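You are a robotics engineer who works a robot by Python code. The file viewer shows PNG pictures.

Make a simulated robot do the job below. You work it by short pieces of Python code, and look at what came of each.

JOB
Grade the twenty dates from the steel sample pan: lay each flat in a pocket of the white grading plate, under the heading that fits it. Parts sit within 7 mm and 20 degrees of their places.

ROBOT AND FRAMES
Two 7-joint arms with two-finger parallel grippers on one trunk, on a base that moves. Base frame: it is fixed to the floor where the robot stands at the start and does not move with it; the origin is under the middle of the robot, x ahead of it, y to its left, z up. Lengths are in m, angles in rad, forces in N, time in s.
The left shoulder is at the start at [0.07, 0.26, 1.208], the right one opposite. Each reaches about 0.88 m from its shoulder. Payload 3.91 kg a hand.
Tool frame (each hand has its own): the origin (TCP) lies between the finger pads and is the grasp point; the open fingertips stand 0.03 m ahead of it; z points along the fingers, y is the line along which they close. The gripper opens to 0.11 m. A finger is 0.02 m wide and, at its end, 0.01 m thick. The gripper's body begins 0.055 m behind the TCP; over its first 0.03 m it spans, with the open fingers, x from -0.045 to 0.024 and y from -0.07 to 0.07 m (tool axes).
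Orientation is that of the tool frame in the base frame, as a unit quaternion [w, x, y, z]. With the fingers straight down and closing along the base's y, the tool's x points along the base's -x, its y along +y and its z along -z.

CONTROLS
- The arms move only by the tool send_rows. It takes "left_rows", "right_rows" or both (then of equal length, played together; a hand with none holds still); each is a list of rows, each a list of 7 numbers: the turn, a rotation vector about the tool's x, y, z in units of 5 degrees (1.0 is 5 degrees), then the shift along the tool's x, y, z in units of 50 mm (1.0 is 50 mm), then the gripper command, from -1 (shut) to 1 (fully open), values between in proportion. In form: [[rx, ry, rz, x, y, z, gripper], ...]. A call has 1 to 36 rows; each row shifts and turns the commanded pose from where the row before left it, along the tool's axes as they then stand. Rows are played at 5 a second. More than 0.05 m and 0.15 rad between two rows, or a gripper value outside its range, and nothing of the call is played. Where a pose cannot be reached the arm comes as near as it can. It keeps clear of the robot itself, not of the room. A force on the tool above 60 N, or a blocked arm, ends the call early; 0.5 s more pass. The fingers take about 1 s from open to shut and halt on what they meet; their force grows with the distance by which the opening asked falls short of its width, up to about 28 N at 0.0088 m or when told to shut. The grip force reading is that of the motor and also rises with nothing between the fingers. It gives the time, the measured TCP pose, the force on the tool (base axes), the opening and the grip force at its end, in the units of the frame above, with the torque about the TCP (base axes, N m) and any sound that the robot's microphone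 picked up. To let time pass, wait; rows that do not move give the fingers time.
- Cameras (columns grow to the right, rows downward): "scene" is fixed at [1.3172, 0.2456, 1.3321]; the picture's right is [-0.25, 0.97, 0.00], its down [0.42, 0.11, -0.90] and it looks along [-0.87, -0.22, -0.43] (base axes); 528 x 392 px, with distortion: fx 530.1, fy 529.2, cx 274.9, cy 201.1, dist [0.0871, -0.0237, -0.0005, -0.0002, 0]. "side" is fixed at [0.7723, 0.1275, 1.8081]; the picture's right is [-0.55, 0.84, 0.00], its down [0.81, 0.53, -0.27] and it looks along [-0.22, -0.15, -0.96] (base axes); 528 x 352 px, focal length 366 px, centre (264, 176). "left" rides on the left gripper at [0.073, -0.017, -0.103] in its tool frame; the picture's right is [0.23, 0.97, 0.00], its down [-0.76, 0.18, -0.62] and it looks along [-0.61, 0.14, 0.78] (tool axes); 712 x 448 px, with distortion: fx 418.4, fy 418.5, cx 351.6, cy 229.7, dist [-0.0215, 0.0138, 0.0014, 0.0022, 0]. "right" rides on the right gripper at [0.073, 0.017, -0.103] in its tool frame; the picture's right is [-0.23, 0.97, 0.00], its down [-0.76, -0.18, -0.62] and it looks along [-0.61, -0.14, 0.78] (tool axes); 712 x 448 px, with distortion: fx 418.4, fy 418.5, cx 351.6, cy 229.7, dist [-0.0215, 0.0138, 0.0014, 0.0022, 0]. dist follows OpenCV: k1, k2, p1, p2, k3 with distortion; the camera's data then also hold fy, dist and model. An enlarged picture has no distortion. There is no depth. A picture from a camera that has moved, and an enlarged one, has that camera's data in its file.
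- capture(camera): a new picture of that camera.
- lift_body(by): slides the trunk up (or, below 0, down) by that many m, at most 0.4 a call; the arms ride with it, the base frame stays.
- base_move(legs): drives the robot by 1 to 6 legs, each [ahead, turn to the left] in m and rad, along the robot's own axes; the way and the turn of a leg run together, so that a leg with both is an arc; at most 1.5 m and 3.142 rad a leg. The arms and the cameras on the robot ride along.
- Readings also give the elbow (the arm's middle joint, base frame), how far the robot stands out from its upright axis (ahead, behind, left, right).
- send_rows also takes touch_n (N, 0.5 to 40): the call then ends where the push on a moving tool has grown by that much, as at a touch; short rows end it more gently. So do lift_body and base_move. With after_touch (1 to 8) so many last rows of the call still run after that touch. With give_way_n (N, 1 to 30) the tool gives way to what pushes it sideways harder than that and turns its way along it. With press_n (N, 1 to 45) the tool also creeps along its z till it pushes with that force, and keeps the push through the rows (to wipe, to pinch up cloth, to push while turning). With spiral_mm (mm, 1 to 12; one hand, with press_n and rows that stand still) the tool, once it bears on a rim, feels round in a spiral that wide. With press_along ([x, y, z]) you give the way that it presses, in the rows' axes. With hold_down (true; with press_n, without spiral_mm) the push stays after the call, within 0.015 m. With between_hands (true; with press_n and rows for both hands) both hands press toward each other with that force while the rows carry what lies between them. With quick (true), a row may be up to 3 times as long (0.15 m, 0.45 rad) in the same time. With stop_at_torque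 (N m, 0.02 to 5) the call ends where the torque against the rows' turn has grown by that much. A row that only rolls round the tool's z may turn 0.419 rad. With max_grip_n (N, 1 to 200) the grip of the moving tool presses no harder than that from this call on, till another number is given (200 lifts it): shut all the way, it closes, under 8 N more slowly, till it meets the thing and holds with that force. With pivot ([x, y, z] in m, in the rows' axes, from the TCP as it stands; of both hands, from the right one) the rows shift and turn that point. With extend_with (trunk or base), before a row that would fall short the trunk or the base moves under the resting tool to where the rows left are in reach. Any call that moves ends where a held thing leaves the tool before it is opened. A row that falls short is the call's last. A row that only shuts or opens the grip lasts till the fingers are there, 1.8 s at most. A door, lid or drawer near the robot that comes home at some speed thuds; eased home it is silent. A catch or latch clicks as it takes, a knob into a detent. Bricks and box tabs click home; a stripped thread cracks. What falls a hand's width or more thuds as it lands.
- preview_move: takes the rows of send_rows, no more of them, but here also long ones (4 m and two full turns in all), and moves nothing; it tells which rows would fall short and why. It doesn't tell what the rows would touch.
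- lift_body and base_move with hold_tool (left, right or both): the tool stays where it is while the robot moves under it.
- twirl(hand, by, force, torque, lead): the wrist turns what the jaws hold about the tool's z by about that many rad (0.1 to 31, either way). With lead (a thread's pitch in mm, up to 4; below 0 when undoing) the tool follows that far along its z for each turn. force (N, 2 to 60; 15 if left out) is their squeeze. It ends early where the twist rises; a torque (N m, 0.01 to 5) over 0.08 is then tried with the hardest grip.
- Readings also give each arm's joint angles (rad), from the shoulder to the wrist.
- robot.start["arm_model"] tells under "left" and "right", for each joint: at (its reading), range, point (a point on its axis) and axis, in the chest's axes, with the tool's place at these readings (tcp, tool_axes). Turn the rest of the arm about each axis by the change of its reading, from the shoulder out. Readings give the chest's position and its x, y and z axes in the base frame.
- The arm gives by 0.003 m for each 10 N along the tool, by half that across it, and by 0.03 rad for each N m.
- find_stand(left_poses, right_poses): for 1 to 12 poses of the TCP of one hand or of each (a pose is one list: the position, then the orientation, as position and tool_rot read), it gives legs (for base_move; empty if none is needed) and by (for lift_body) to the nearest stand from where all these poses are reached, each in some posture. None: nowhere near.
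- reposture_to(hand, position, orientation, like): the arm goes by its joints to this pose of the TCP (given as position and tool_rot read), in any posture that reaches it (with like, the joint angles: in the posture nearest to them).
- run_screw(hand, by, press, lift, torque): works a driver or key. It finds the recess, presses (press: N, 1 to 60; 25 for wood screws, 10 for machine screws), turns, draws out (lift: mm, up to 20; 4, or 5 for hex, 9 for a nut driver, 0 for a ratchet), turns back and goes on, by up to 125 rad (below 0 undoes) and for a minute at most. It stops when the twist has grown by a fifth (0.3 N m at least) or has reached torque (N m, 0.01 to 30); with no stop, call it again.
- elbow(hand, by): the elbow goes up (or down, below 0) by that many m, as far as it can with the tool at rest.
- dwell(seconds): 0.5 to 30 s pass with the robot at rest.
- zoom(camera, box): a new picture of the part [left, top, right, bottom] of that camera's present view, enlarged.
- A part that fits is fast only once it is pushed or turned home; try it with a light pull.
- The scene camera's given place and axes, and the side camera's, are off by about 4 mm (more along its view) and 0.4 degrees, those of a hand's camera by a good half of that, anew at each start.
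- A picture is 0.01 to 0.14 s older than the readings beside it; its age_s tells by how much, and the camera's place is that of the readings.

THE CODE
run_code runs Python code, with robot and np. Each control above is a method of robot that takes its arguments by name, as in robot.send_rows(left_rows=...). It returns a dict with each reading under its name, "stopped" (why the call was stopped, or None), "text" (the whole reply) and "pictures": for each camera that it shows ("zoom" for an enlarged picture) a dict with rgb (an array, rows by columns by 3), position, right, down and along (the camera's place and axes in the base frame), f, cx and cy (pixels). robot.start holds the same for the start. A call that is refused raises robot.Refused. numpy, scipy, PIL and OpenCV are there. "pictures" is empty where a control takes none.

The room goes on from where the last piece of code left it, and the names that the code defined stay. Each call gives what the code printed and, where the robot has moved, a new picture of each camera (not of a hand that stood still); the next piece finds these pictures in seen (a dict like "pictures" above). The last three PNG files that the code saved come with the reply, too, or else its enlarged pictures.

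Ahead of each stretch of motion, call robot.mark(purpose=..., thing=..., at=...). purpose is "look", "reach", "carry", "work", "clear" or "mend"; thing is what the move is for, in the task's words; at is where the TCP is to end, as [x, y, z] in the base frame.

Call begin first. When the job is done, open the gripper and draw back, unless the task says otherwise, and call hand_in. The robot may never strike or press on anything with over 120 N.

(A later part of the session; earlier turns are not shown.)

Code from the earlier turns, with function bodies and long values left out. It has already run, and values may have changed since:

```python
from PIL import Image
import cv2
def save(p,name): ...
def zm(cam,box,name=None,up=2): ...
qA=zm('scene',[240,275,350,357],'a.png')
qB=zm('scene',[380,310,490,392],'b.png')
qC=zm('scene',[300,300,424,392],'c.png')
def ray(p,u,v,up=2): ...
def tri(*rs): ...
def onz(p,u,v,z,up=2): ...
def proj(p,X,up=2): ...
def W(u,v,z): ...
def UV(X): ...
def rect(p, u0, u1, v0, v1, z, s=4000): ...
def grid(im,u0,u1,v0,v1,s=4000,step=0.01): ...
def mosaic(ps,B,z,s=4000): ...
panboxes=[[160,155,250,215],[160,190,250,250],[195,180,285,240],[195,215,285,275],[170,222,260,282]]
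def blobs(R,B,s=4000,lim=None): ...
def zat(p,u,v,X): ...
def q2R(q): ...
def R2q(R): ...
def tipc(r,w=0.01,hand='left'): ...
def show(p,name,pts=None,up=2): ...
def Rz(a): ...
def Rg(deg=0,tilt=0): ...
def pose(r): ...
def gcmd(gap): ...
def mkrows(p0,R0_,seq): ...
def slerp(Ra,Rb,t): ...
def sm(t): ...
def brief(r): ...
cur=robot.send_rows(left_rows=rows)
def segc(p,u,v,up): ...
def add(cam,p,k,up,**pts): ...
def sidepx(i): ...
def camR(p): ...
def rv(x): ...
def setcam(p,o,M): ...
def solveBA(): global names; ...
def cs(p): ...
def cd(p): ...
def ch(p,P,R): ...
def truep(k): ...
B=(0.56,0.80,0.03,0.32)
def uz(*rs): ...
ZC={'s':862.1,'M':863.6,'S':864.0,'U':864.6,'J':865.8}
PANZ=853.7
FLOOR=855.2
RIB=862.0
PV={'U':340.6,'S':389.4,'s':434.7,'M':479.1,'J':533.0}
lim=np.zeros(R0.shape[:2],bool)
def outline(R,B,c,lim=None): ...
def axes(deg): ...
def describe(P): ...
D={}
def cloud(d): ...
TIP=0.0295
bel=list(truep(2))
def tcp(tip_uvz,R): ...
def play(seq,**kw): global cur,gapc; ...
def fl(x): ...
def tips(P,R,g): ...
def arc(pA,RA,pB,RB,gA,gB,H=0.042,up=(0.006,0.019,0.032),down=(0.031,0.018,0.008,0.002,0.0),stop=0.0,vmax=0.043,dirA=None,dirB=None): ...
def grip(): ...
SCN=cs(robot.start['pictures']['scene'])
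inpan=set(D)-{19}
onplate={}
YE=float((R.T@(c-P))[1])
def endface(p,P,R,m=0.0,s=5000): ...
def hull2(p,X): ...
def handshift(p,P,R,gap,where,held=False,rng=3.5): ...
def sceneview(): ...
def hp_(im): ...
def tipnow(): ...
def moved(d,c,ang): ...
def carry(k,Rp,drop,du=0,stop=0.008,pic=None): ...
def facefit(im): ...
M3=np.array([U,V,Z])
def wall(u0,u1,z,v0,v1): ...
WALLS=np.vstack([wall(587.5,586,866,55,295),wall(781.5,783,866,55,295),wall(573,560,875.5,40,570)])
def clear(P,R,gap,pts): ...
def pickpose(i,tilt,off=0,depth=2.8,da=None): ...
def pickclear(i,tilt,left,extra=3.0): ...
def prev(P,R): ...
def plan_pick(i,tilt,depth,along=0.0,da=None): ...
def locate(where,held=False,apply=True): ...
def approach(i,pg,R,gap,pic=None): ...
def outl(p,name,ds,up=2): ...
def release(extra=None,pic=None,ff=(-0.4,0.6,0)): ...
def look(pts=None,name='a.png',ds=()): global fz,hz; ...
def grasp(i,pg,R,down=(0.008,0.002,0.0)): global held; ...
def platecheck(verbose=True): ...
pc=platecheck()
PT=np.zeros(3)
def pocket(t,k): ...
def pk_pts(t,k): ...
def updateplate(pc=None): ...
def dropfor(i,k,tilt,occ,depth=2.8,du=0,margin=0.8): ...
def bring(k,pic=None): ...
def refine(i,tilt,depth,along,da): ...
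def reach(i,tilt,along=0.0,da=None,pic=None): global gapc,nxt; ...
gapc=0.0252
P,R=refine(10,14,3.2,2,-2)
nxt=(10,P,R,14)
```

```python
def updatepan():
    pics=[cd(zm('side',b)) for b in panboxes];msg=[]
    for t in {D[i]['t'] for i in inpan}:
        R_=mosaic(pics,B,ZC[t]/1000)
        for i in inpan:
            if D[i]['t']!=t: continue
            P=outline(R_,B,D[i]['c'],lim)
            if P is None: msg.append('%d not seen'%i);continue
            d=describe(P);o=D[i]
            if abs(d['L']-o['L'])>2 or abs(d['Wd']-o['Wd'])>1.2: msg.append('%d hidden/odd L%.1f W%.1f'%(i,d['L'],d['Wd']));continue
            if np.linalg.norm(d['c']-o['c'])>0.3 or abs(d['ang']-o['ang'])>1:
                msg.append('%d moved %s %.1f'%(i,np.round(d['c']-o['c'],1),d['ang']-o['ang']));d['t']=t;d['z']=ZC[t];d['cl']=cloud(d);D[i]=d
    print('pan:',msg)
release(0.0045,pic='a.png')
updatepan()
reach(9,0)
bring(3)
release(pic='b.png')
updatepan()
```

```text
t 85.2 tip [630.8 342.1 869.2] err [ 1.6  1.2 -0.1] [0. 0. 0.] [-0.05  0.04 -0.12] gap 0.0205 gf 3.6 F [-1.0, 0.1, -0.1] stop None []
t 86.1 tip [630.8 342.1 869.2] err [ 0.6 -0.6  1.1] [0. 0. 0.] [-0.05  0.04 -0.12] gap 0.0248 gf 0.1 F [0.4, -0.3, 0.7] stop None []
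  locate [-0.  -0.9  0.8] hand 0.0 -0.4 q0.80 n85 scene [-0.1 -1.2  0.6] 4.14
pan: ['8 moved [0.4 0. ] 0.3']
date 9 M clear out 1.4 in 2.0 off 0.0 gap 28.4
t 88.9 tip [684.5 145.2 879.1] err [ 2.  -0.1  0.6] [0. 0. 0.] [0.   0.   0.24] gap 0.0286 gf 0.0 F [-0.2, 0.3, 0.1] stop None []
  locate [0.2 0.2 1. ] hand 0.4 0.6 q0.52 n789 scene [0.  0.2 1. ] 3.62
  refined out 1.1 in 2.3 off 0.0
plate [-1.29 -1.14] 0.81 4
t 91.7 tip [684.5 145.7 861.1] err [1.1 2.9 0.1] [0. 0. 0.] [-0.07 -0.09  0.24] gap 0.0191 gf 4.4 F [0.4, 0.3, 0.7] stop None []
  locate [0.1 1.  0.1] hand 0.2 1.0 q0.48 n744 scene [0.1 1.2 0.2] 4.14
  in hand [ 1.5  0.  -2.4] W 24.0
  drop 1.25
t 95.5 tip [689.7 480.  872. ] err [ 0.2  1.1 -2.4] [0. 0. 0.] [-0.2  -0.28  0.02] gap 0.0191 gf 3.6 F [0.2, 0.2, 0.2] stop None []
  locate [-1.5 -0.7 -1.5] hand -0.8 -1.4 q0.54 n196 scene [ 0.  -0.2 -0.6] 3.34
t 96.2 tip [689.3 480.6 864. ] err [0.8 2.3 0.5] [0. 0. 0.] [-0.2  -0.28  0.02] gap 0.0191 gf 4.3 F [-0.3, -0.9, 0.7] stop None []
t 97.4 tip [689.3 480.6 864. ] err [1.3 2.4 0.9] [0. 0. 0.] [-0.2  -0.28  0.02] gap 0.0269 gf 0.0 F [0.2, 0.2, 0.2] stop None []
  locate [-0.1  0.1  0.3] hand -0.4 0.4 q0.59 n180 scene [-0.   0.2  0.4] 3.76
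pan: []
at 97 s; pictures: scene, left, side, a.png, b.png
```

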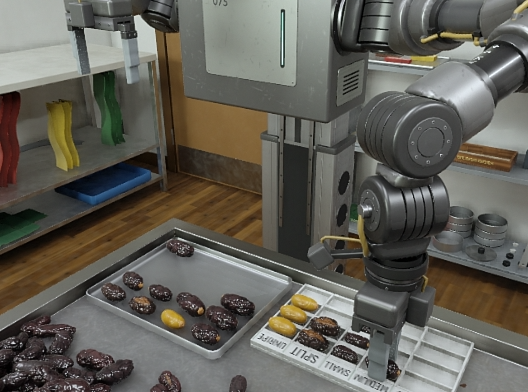

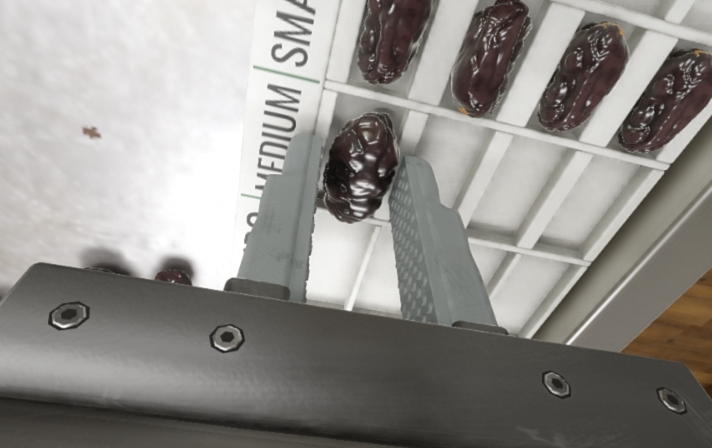

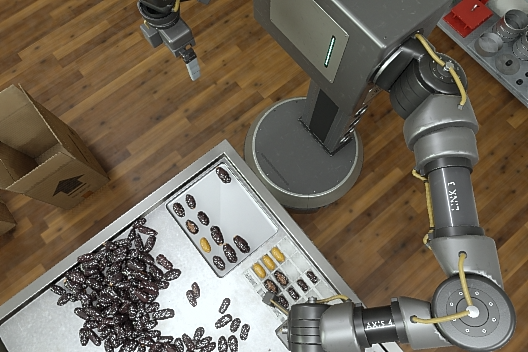

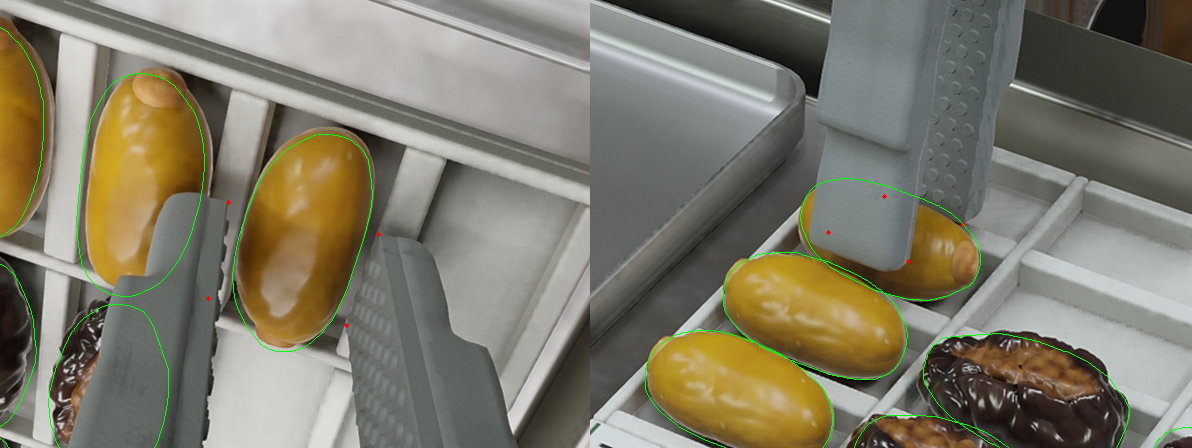

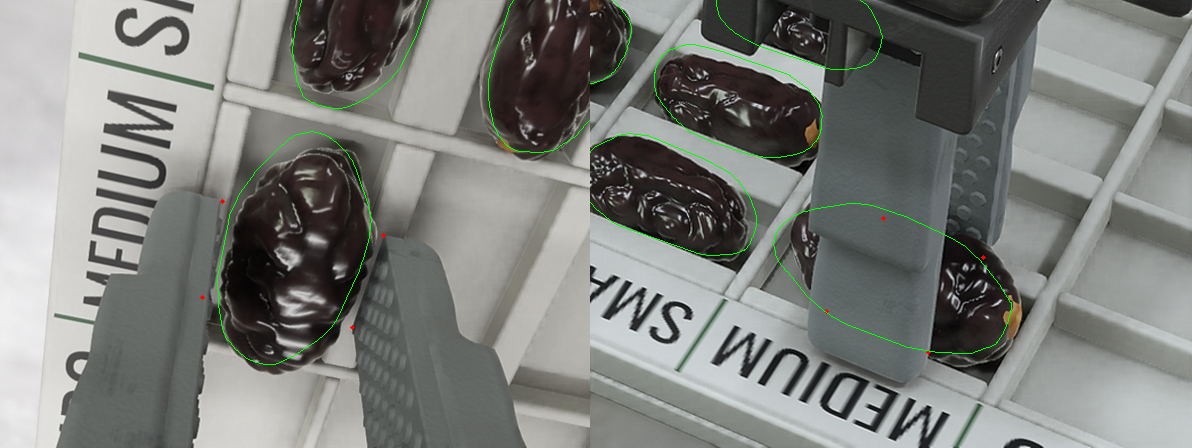

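```python
_grasp=grasp
def grasp(i,pg,R,**k):
    _grasp(i,pg,R,**k);d=D[i]
    q=(d['cl']@M3/1000-bel[0])@bel[1];q[:,1]-=(q[:,1].max()+q[:,1].min())/2;held['q']=q
def heldmodel(): return dict(cl=((held['q']@bel[1].T+bel[0])*1000)@M3.T)
release.__defaults__=(None,None,(-0.2,0.2,0))
reach(16,-12)
bring(3)
look(pk_pts('J',3),'a.png',[heldmodel()])
```

```text
date 16 J clear out 1.6 in 2.0 off 0.0 gap 31.9
t 101.7 tip [614.5  85.4 880.3] err [2.1 0.9 0.4] [0. 0. 0.] [-0.25 -0.36  0.12] gap 0.032 gf 0.0 F [-0.5, -0.4, 0.8] stop None []
  locate [ 0.2 -0.6  0.6] hand 0.0 -0.2 q0.51 n211 scene [ 0.2 -0.4  0.8] 2.98
  refined out 1.6 in 2.2 off 0.0
plate [-1.29 -1.14] 0.81 4
t 103.4 tip [610.8  85.9 862.7] err [ 1.5  1.9 -0.7] [0. 0. 0.] [-0.17 -0.27  0.2 ] gap 0.0243 gf 3.1 F [-0.8, 0.1, 0.3] stop None []
  locate [ 0.3  0.  -0.4] hand [] scene [-0.2 -0.4 -0.8] 3.2
  in hand [ 0.3  0.  -3.6] W 27.5
  drop 5.25
t 108.0 tip [688.2 532.8 877.1] err [ 0.7  1.3 -1.5] [0. 0. 0.] [ 0.16 -0.15  0.26] gap 0.0238 gf 2.8 F [-0.1, 0.4, 0.1] stop None []
  locate [-1. -0. -1.] hand -0.4 -0.4 q0.54 n213 scene [-0.1  0.2 -0.4] 5.45
at 108 s; pictures: scene, left, side, a.png
```

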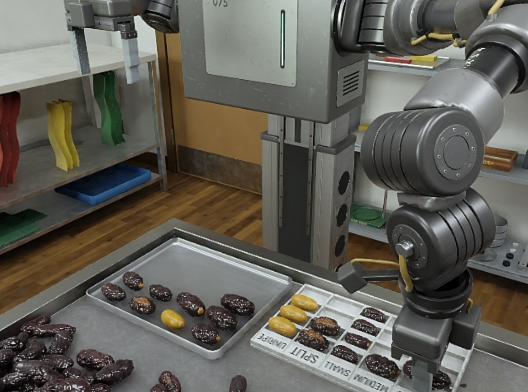

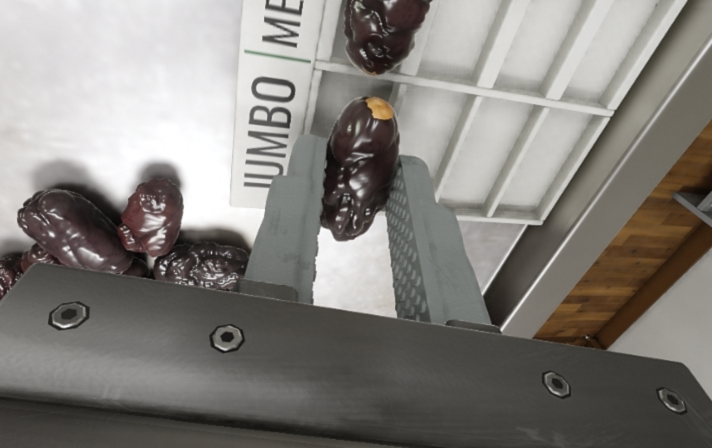

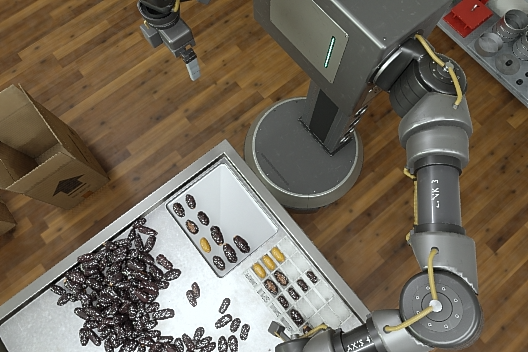

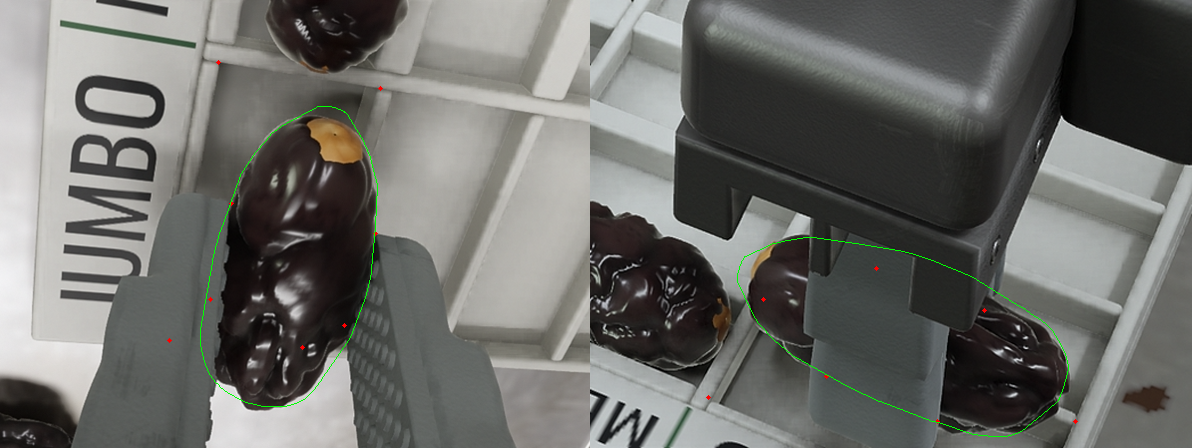

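```python
release(pic='a.png')
updatepan()
for al,da in((0,-1),(2,-1),(2,-3),(-2,-1),(0,-3)): print(al,da,end=' ');plan_pick(8,16,3.2,al,da)
reach(8,16,along=1,da=-2,pic='b.png')
```

```text
t 108.7 tip [688.  533.  869.1] err [ 2.1  1.4 -0.2] [0. 0. 0.] [ 0.16 -0.15  0.26] gap 0.0238 gf 2.6 F [-0.4, 0.5, -1.0] stop None []
t 109.3 tip [688.  533.  869.1] err [ 2.   1.5 -0.3] [0. 0. 0.] [ 0.16 -0.15  0.26] gap 0.0291 gf 0.0 F [0.4, -0.3, -1.1] stop None []
Traceback (most recent call last):
  File "code35", line 9, in release
    locate('plate')
    ~~~~~~^^^^^^^^^
  File "code32", line 10, in locate
    sp=sceneview();ix,iy,q=facefit(endface(sp,P,R,0.005))
  File "code24", line 55, in sceneview
    return cs(zm('scene',[int(x-45),int(y-33),int(x+45),int(y+34)]))
              ~~^^^^^^^^^^^^^^^^^^^^^^^^^^^^^^^^^^^^^^^^^^^^^^^^^^^
  File "code2", line 3, in zm
    p=robot.zoom(camera=cam,box=box)['pictures']['zoom']
      ~~~~~~~~~~^^^^^^^^^^^^^^^^^^^^
Refused: 396 is not a number from 0 to 392
at 109 s; pictures: scene, left, side, 284_zoom.png
```

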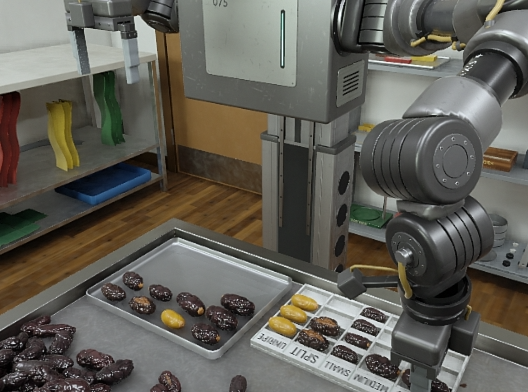

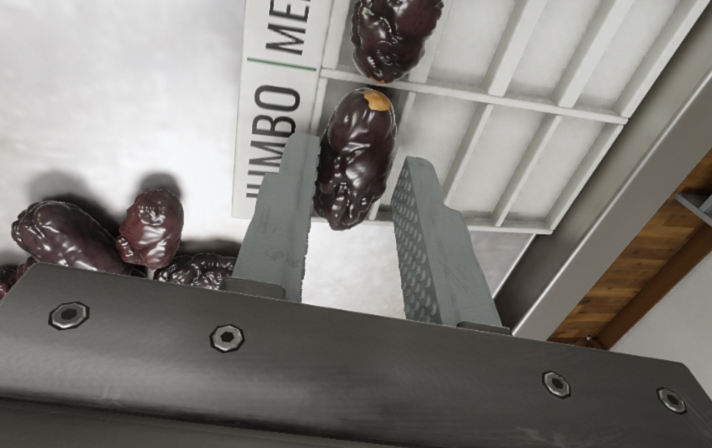

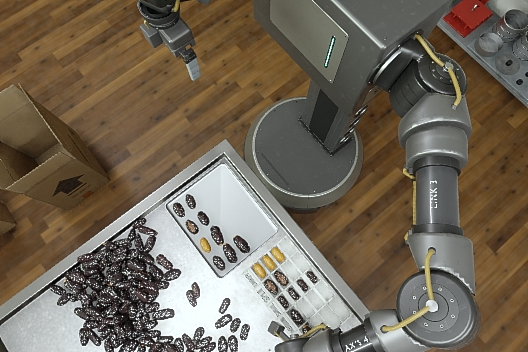

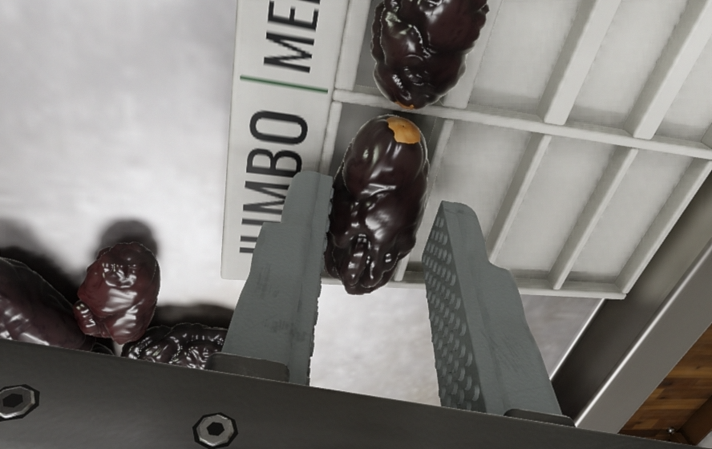

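```python
def sceneview():
    x,y=proj(SCN,bel[0]-bel[1][:,2]*0.067+bel[1][:,1]*YE,1);y=min(y,358);x=np.clip(x,45,483)
    return cs(zm('scene',[int(x-45),int(y-33),int(x+45),int(y+34)]))
locate('plate');look(None,'a.png',onplate.values())
updatepan()
for al,da in((0,-1),(2,-1),(2,-3),(-2,-1),(0,-3)): print(al,da,end=' ');plan_pick(8,16,3.2,al,da)
reach(8,16,along=0,da=-2,pic='b.png')
show(zm('scene',[350,318,450,392]),'c.png',None,1.5)
```

```text
locate [-0.3  0.  -0.6] hand 0.0 -0.2 q0.55 n214 scene [-0.1 -0.  -0.6] 4.15
pan: []
0 -1 date 8 J clear out -0.4 in 0.3 off -0.8 gap 30.2
2 -1 date 8 J clear out -0.4 in 0.3 off -0.8 gap 30.2
2 -3 date 8 J clear out -0.3 in 0.3 off -0.8 gap 30.2
-2 -1 date 8 J clear out -0.4 in 0.3 off -0.8 gap 30.2
0 -3 date 8 J clear out -0.3 in 0.3 off -0.8 gap 30.2
date 8 J clear out -0.4 in 0.3 off -0.8 gap 30.2
t 112.6 tip [680.8 260.3 879.8] err [2.1 2.4 0.5] [0. 0. 0.] [-0.05 -0.12 -0.06] gap 0.0319 gf 0.1 F [0.0, -0.3, 0.2] stop None []
  locate [0.8 0.5 1.1] hand 1.2 1.2 q0.43 n632 scene [-0.1 -0.4  0.4] 4.01
  refined out -0.4 in 0.4 off -1.8
plate [-1.32 -1.16] 0.83 4
at 113 s; pictures: scene, left, side, a.png, b.png, c.png
```

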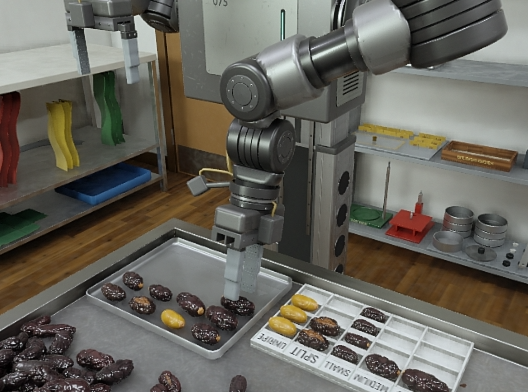

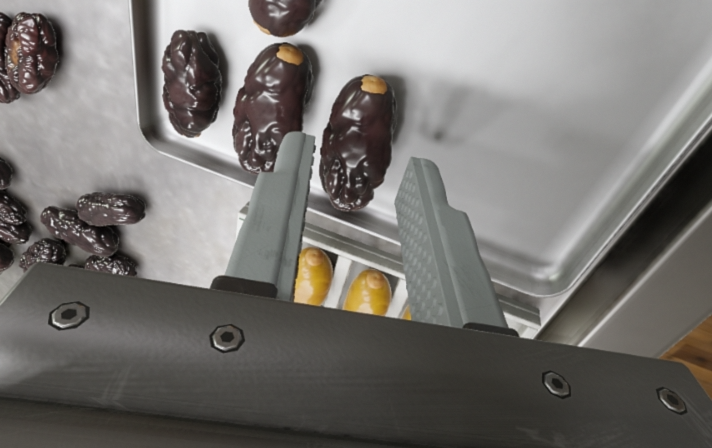

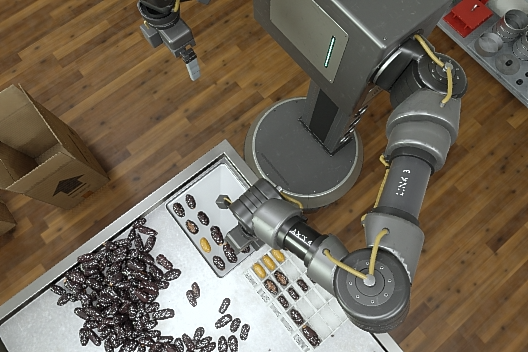

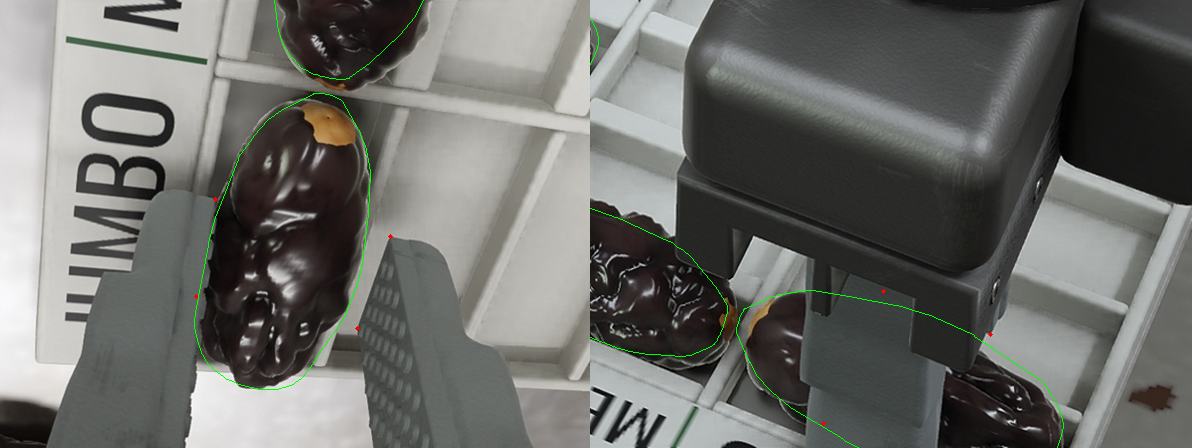

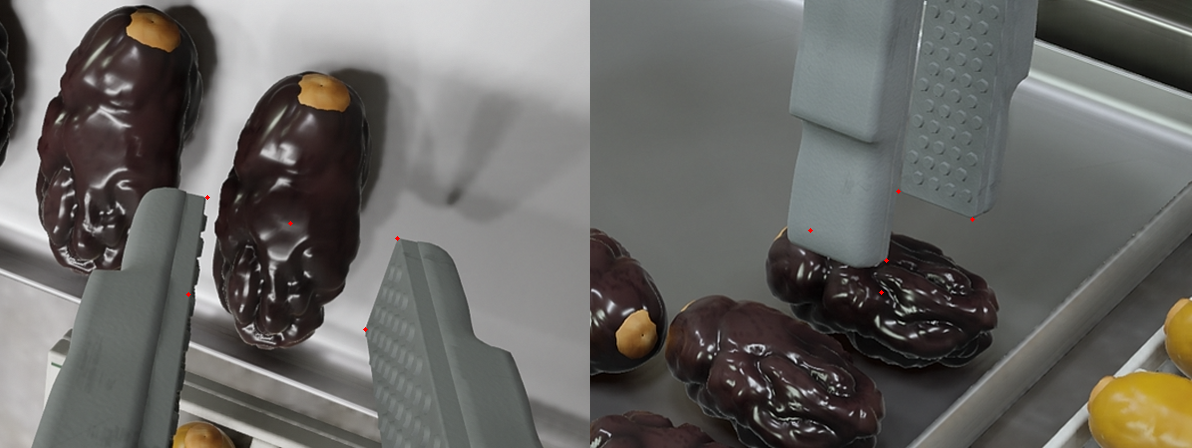

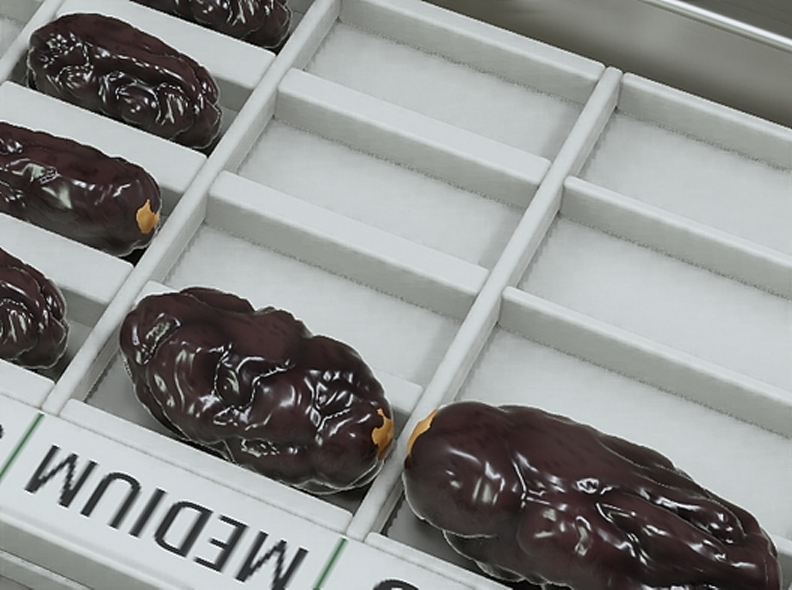

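```python
bring(2)
look(pk_pts('J',2),'a.png',[heldmodel()])
```

```text
t 114.4 tip [684.8 260.9 862.2] err [0.5 1.5 0.8] [0. 0. 0.] [-0.04 -0.29  0.01] gap 0.0241 gf 2.7 F [0.4, 0.6, 0.0] stop None []
  locate [0.1 0.2 1. ] hand 0.6 0.8 q0.45 n512 scene [-0.2 -0.2  0.8] 4.31
  in hand [ 0.7 -1.4 -2.2] W 27.6
  drop 7.25
t 117.9 tip [658.6 532.7 880.4] err [-0.4  2.3 -2.4] [0. 0. 0.] [-0.22 -0.24  0.22] gap 0.024 gf 3.1 F [-0.3, 0.0, -0.1] stop None []
  locate [-1.2  0.1 -2.6] hand -1.0 -0.6 q0.59 n172 scene [ 0.5  0.2 -1.7] 4.16
at 118 s; pictures: scene, left, side, a.png
```

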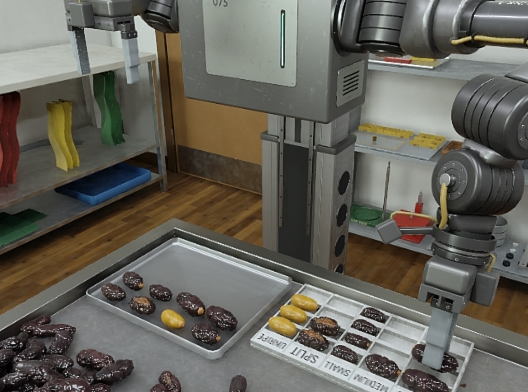

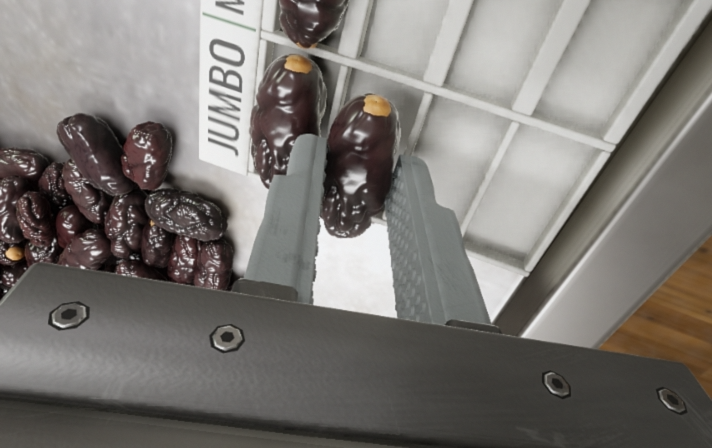

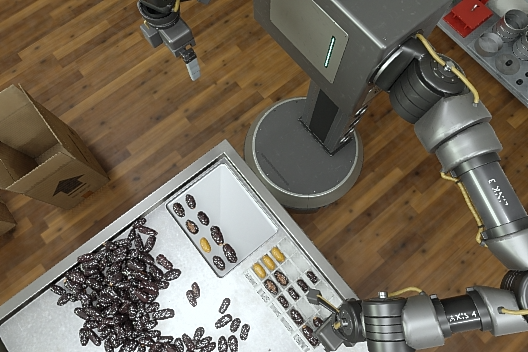

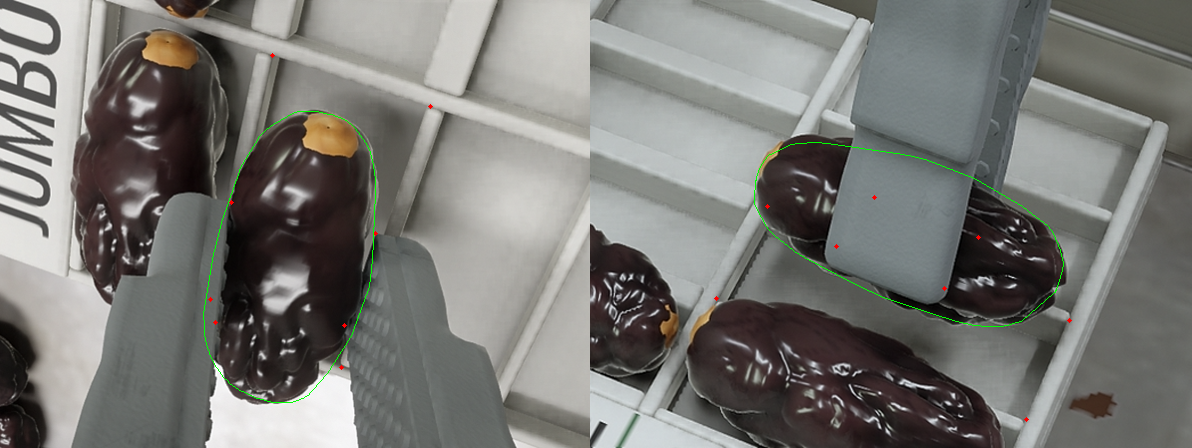

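```python
release(pic='a.png')
updatepan()
reach(7,14)
bring(2)
look(pk_pts('M',2),'b.png',[heldmodel()])
```

```text
t 118.8 tip [658.4 532.9 872.4] err [ 1.9  1.9 -0.8] [0. 0. 0.] [-0.21 -0.25  0.13] gap 0.024 gf 3.0 F [0.2, -1.1, 0.3] stop None []
t 119.4 tip [658.4 532.9 872.4] err [2.5 2.7 1. ] [0. 0. 0.] [-0.21 -0.25  0.13] gap 0.0293 gf 0.0 F [-0.2, 0.6, 0.3] stop None []
  locate [ 1.1 -0.7  0.6] hand 1.0 -0.4 q0.64 n178 scene [ 0.1 -1.  -0.2] 4.45
pan: ['4 moved [ 0.3 -0.1] 0.8']
date 7 M clear out 0.4 in 1.1 off 0.0 gap 26.7
t 123.5 tip [718.4 146.  878. ] err [2.2 2.  2.6] [0. 0. 0.] [-0.29 -0.04  0.04] gap 0.0293 gf 0.1 F [-0.1, -0.1, -0.5] stop None []
  locate [1.4 0.7 1.5] hand 1.8 1.4 q0.50 n501 scene [-0.1 -0.8  0.4] 5.16
  refined out 0.4 in 1.2 off -1.4
plate [-1.34 -1.18] 0.85 3
t 125.3 tip [721.4 146.5 860.2] err [ 0.9  1.8 -0.1] [0. 0. 0.] [-0.29 -0.04  0.04] gap 0.0202 gf 3.4 F [-0.4, -0.5, 0.6] stop None []
  locate [-0.3  0.5  0.4] hand -0.2 0.8 q0.58 n404 scene [-0.1  0.8  0.6] 5.11
  in hand [ 1.  -1.6 -2.7] W 24.1
  drop 6.25
t 129.1 tip [659.5 479.1 876.7] err [-0.9  1.8 -1.9] [0. 0. 0.] [-0.34  0.07 -0.02] gap 0.0201 gf 2.8 F [-0.5, -0.8, 0.2] stop None []
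  locate [-1.4 -0.3 -1.3] hand -1.2 -0.6 q0.66 n159 scene [ 0.1  0.  -0.6] 3.66
at 129 s; pictures: scene, left, side, a.png, b.png
```

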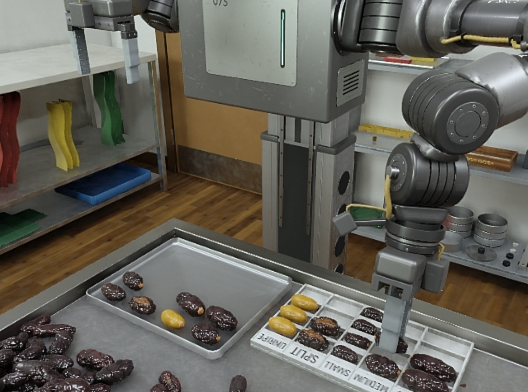

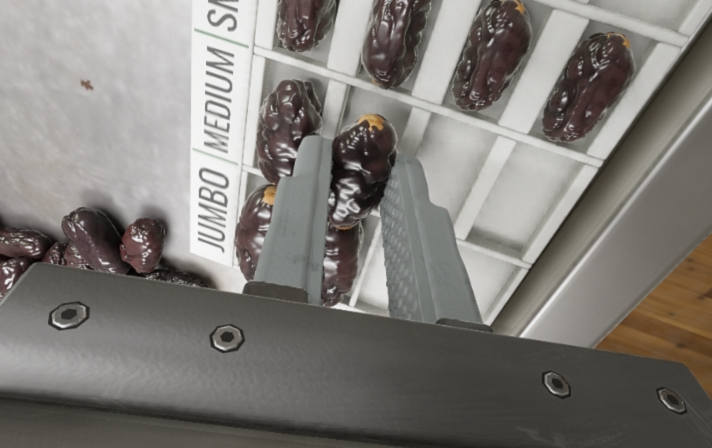

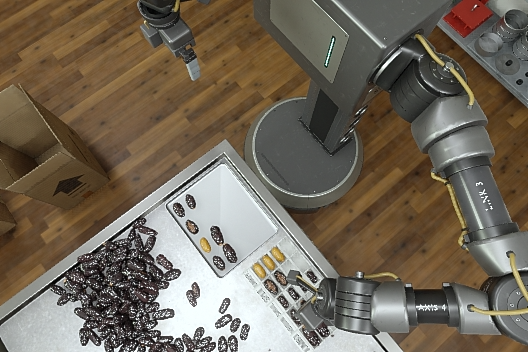

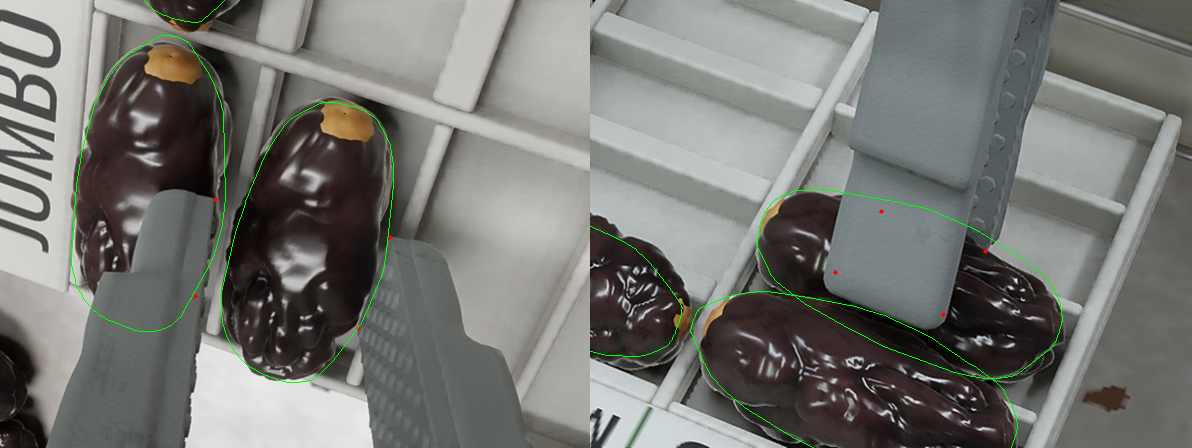

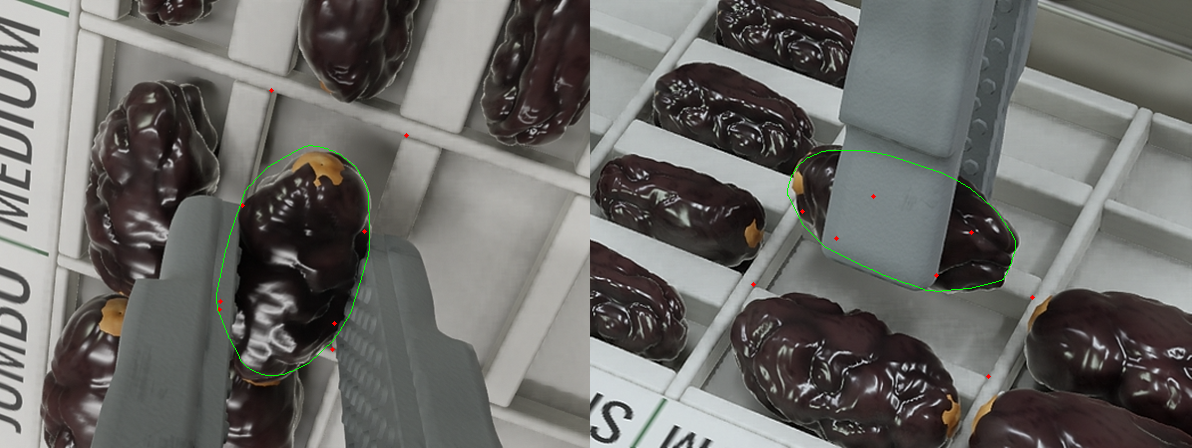

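```python
release(pic='a.png',ff=(-0.4,0.3,0))
updatepan()
reach(6,14)
bring(1)
look(pk_pts('M',1),'b.png',[heldmodel()])
release(pic='c.png',ff=(-0.4,0.3,0))
updatepan()
```

```text
t 129.8 tip [659.1 479.4 868.7] err [1.2 2.6 0.8] [0. 0. 0.] [-0.34  0.07 -0.02] gap 0.0201 gf 2.8 F [0.8, 0.1, -0.7] stop None []
t 130.4 tip [659.1 479.4 868.7] err [ 0.2  0.7 -0.2] [0. 0. 0.] [-0.34  0.07 -0.02] gap 0.0249 gf 0.0 F [0.0, -0.1, 0.2] stop None []
  locate [-0.7 -0.4 -0. ] hand -0.8 -0.2 q0.72 n154 scene [-0.  -0.4  0.2] 3.17
pan: []
date 6 M clear out 0.7 in 1.1 off 0.0 gap 26.3
t 134.5 tip [718.1  89.4 878. ] err [2.3 2.6 3.1] [0. 0. 0.] [-0.16  0.08  0.08] gap 0.0287 gf 0.1 F [0.4, -1.1, 0.5] stop None []
  locate [2.5 0.3 2.2] hand 3.4 1.2 q0.50 n272 scene [-0.6 -3.1  0. ] 5.37
  refined out 0.5 in 1.5 off -1.0
plate [-1.34 -1.18] 0.85 3
t 136.5 tip [721.4  89.3 860.3] err [ 0.7  0.4 -0.1] [0. 0. 0.] [-0.06  0.17 -0.07] gap 0.0196 gf 4.6 F [-0.2, 0.2, 0.6] stop None []
  locate [-0.5 -0.3  0.3] hand -0.2 -0.2 q0.56 n179 scene [-0.1  0.4  0.8] 5.01
  in hand [ 0.1 -1.4 -2.7] W 23.7
  drop 6.25
t 140.8 tip [628.8 477.7 876.7] err [ 0.1  1.8 -4.4] [0. 0. 0.] [-0.19  0.09  0.  ] gap 0.0196 gf 5.1 F [-0.9, -0.6, -0.7] stop None []
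  locate [-0.2 -0.2 -2.9] hand -0.2 -1.2 q0.66 n104 scene [ 0.6  0.  -2.5] 3.36
t 141.5 tip [628.4 478.  868.7] err [0.7 1.6 0.8] [0. 0. 0.] [-0.19  0.09  0.  ] gap 0.0196 gf 5.1 F [0.3, -0.8, -0.6] stop None []
t 142.1 tip [628.4 478.  868.7] err [0.8 1.7 0.5] [0. 0. 0.] [-0.19  0.09  0.  ] gap 0.0252 gf 0.0 F [0.8, -0.2, -0.8] stop None []
  locate [-0.7 -0.2 -0.3] hand -0.8 -0.2 q0.81 n118 scene [ 0.  -0.2  0. ] 3.63
pan: []
at 142 s; pictures: scene, left, side, a.png, b.png, c.png
```

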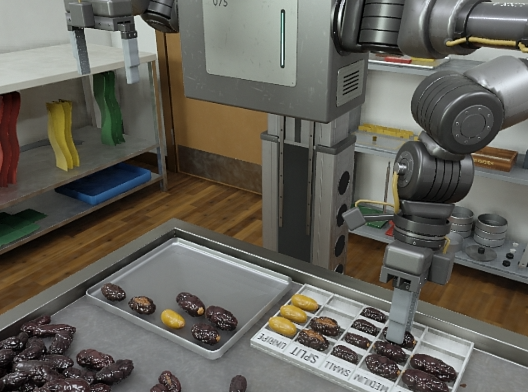

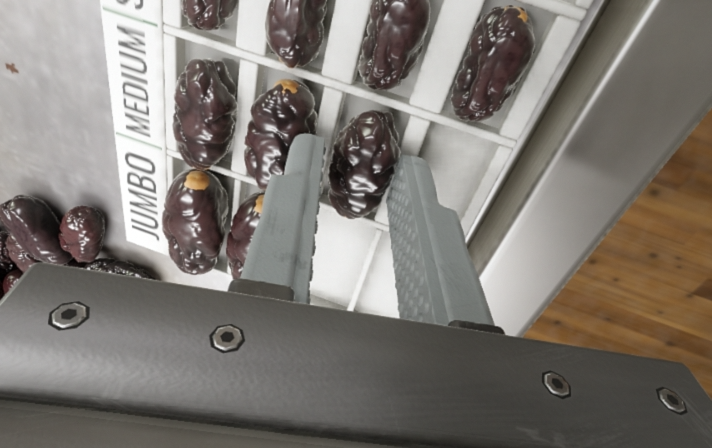

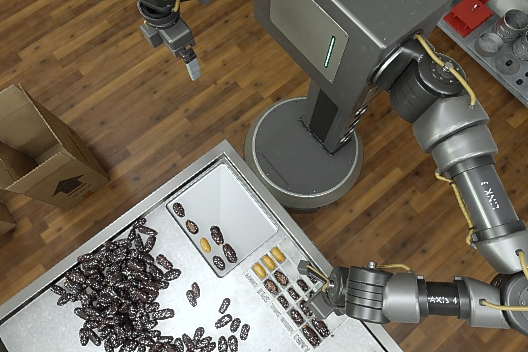

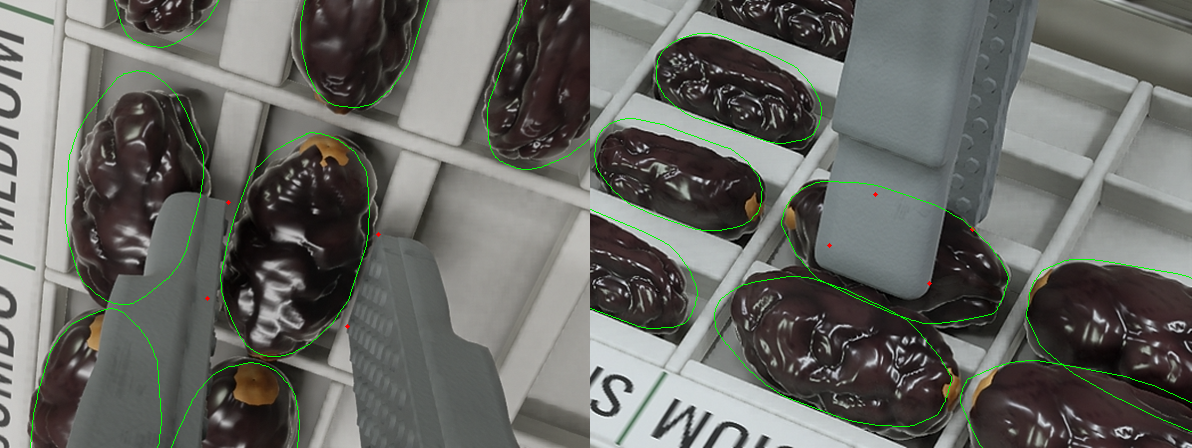

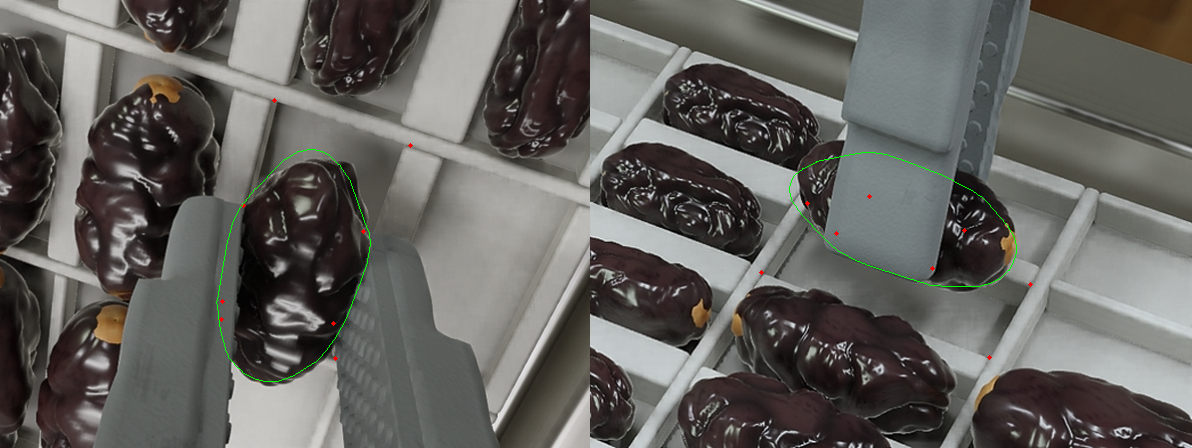

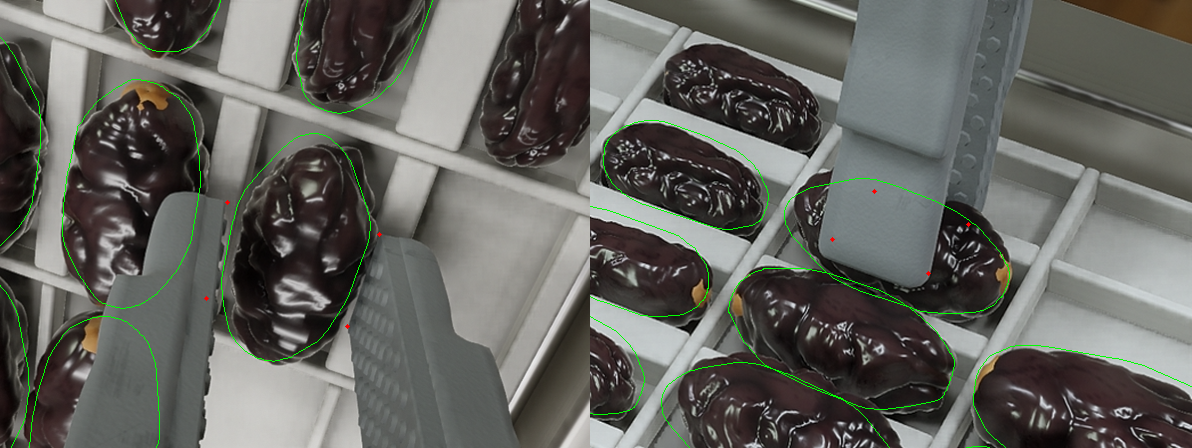

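```python
reach(4,16)
bring(1)
look(pk_pts('J',1),'a.png',[heldmodel()])
release(pic='b.png',ff=(-0.1,0.4,0))
updatepan()
reach(5,16,pic='c.png')
```

```text
date 4 J clear out 0.5 in 1.1 off 0.0 gap 30.1
t 145.3 tip [718.4 259.9 880. ] err [1.5 1.4 1.6] [0. 0. 0.] [-0.12  0.02  0.18] gap 0.0306 gf 0.1 F [-0.3, -0.2, -0.6] stop None []
  locate [1.1 0.3 2.2] hand 1.8 1.2 q0.49 n457 scene [-0.5 -1.1  1. ] 5.94
  refined out 0.5 in 1.3 off -0.2
plate [-1.34 -1.18] 0.85 3
t 146.8 tip [723.1 259.7 862.7] err [ 0.5  1.8 -1.6] [0. 0. 0.] [-0.12  0.02  0.18] gap 0.0243 gf 2.5 F [0.0, 0.1, 0.8] stop None []
  locate [-0.1 -0.  -0.6] hand -0.4 -0.2 q0.61 n285 scene [ 0.1  0.2 -0.4] 6.05
  in hand [ 0.4 -0.6 -3.7] W 27.5
  drop 8.75
t 150.4 tip [628.2 532.  880.5] err [ 0.2  1.3 -1.2] [0. 0. 0.] [-0.15  0.01 -0.04] gap 0.0238 gf 4.3 F [0.1, 0.4, 0.7] stop None []
  locate [-1.5  0.  -1.9] hand -1.6 -0.4 q0.68 n82 scene [ 0.3  0.2 -1. ] 3.79
t 151.0 tip [628.1 532.4 872.5] err [1.7 0.9 1.2] [0. 0. 0.] [-0.15  0.01 -0.04] gap 0.0238 gf 3.6 F [-0.4, 0.8, 0.9] stop None []
t 152.1 tip [628.1 532.4 872.5] err [2.6 1.3 1.4] [0. 0. 0.] [-0.15  0.01 -0.04] gap 0.0296 gf 0.0 F [-0.5, -0.2, 0.2] stop None []
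  locate [ 0.1 -0.9  0.2] hand 0.0 -0.6 q0.77 n99 scene [ 0.  -1.2  0. ] 4.28
pan: []
date 5 J clear out 1.5 in 2.0 off 0.0 gap 32.1
t 155.9 tip [717. 204. 880.] err [0.1 2.  2.4] [0. 0. 0.] [-0.4  -0.16  0.05] gap 0.0324 gf 0.1 F [-0.9, -0.4, -0.1] stop None []
  locate [0.8 1.1 2.6] hand 2.0 2.0 q0.43 n375 scene [-0.4  0.5  1.9] 5.07
  refined out 1.3 in 2.3 off 0.0
plate [-1.34 -1.18] 0.85 3
at 156 s; pictures: scene, left, side, a.png, b.png, c.png
```

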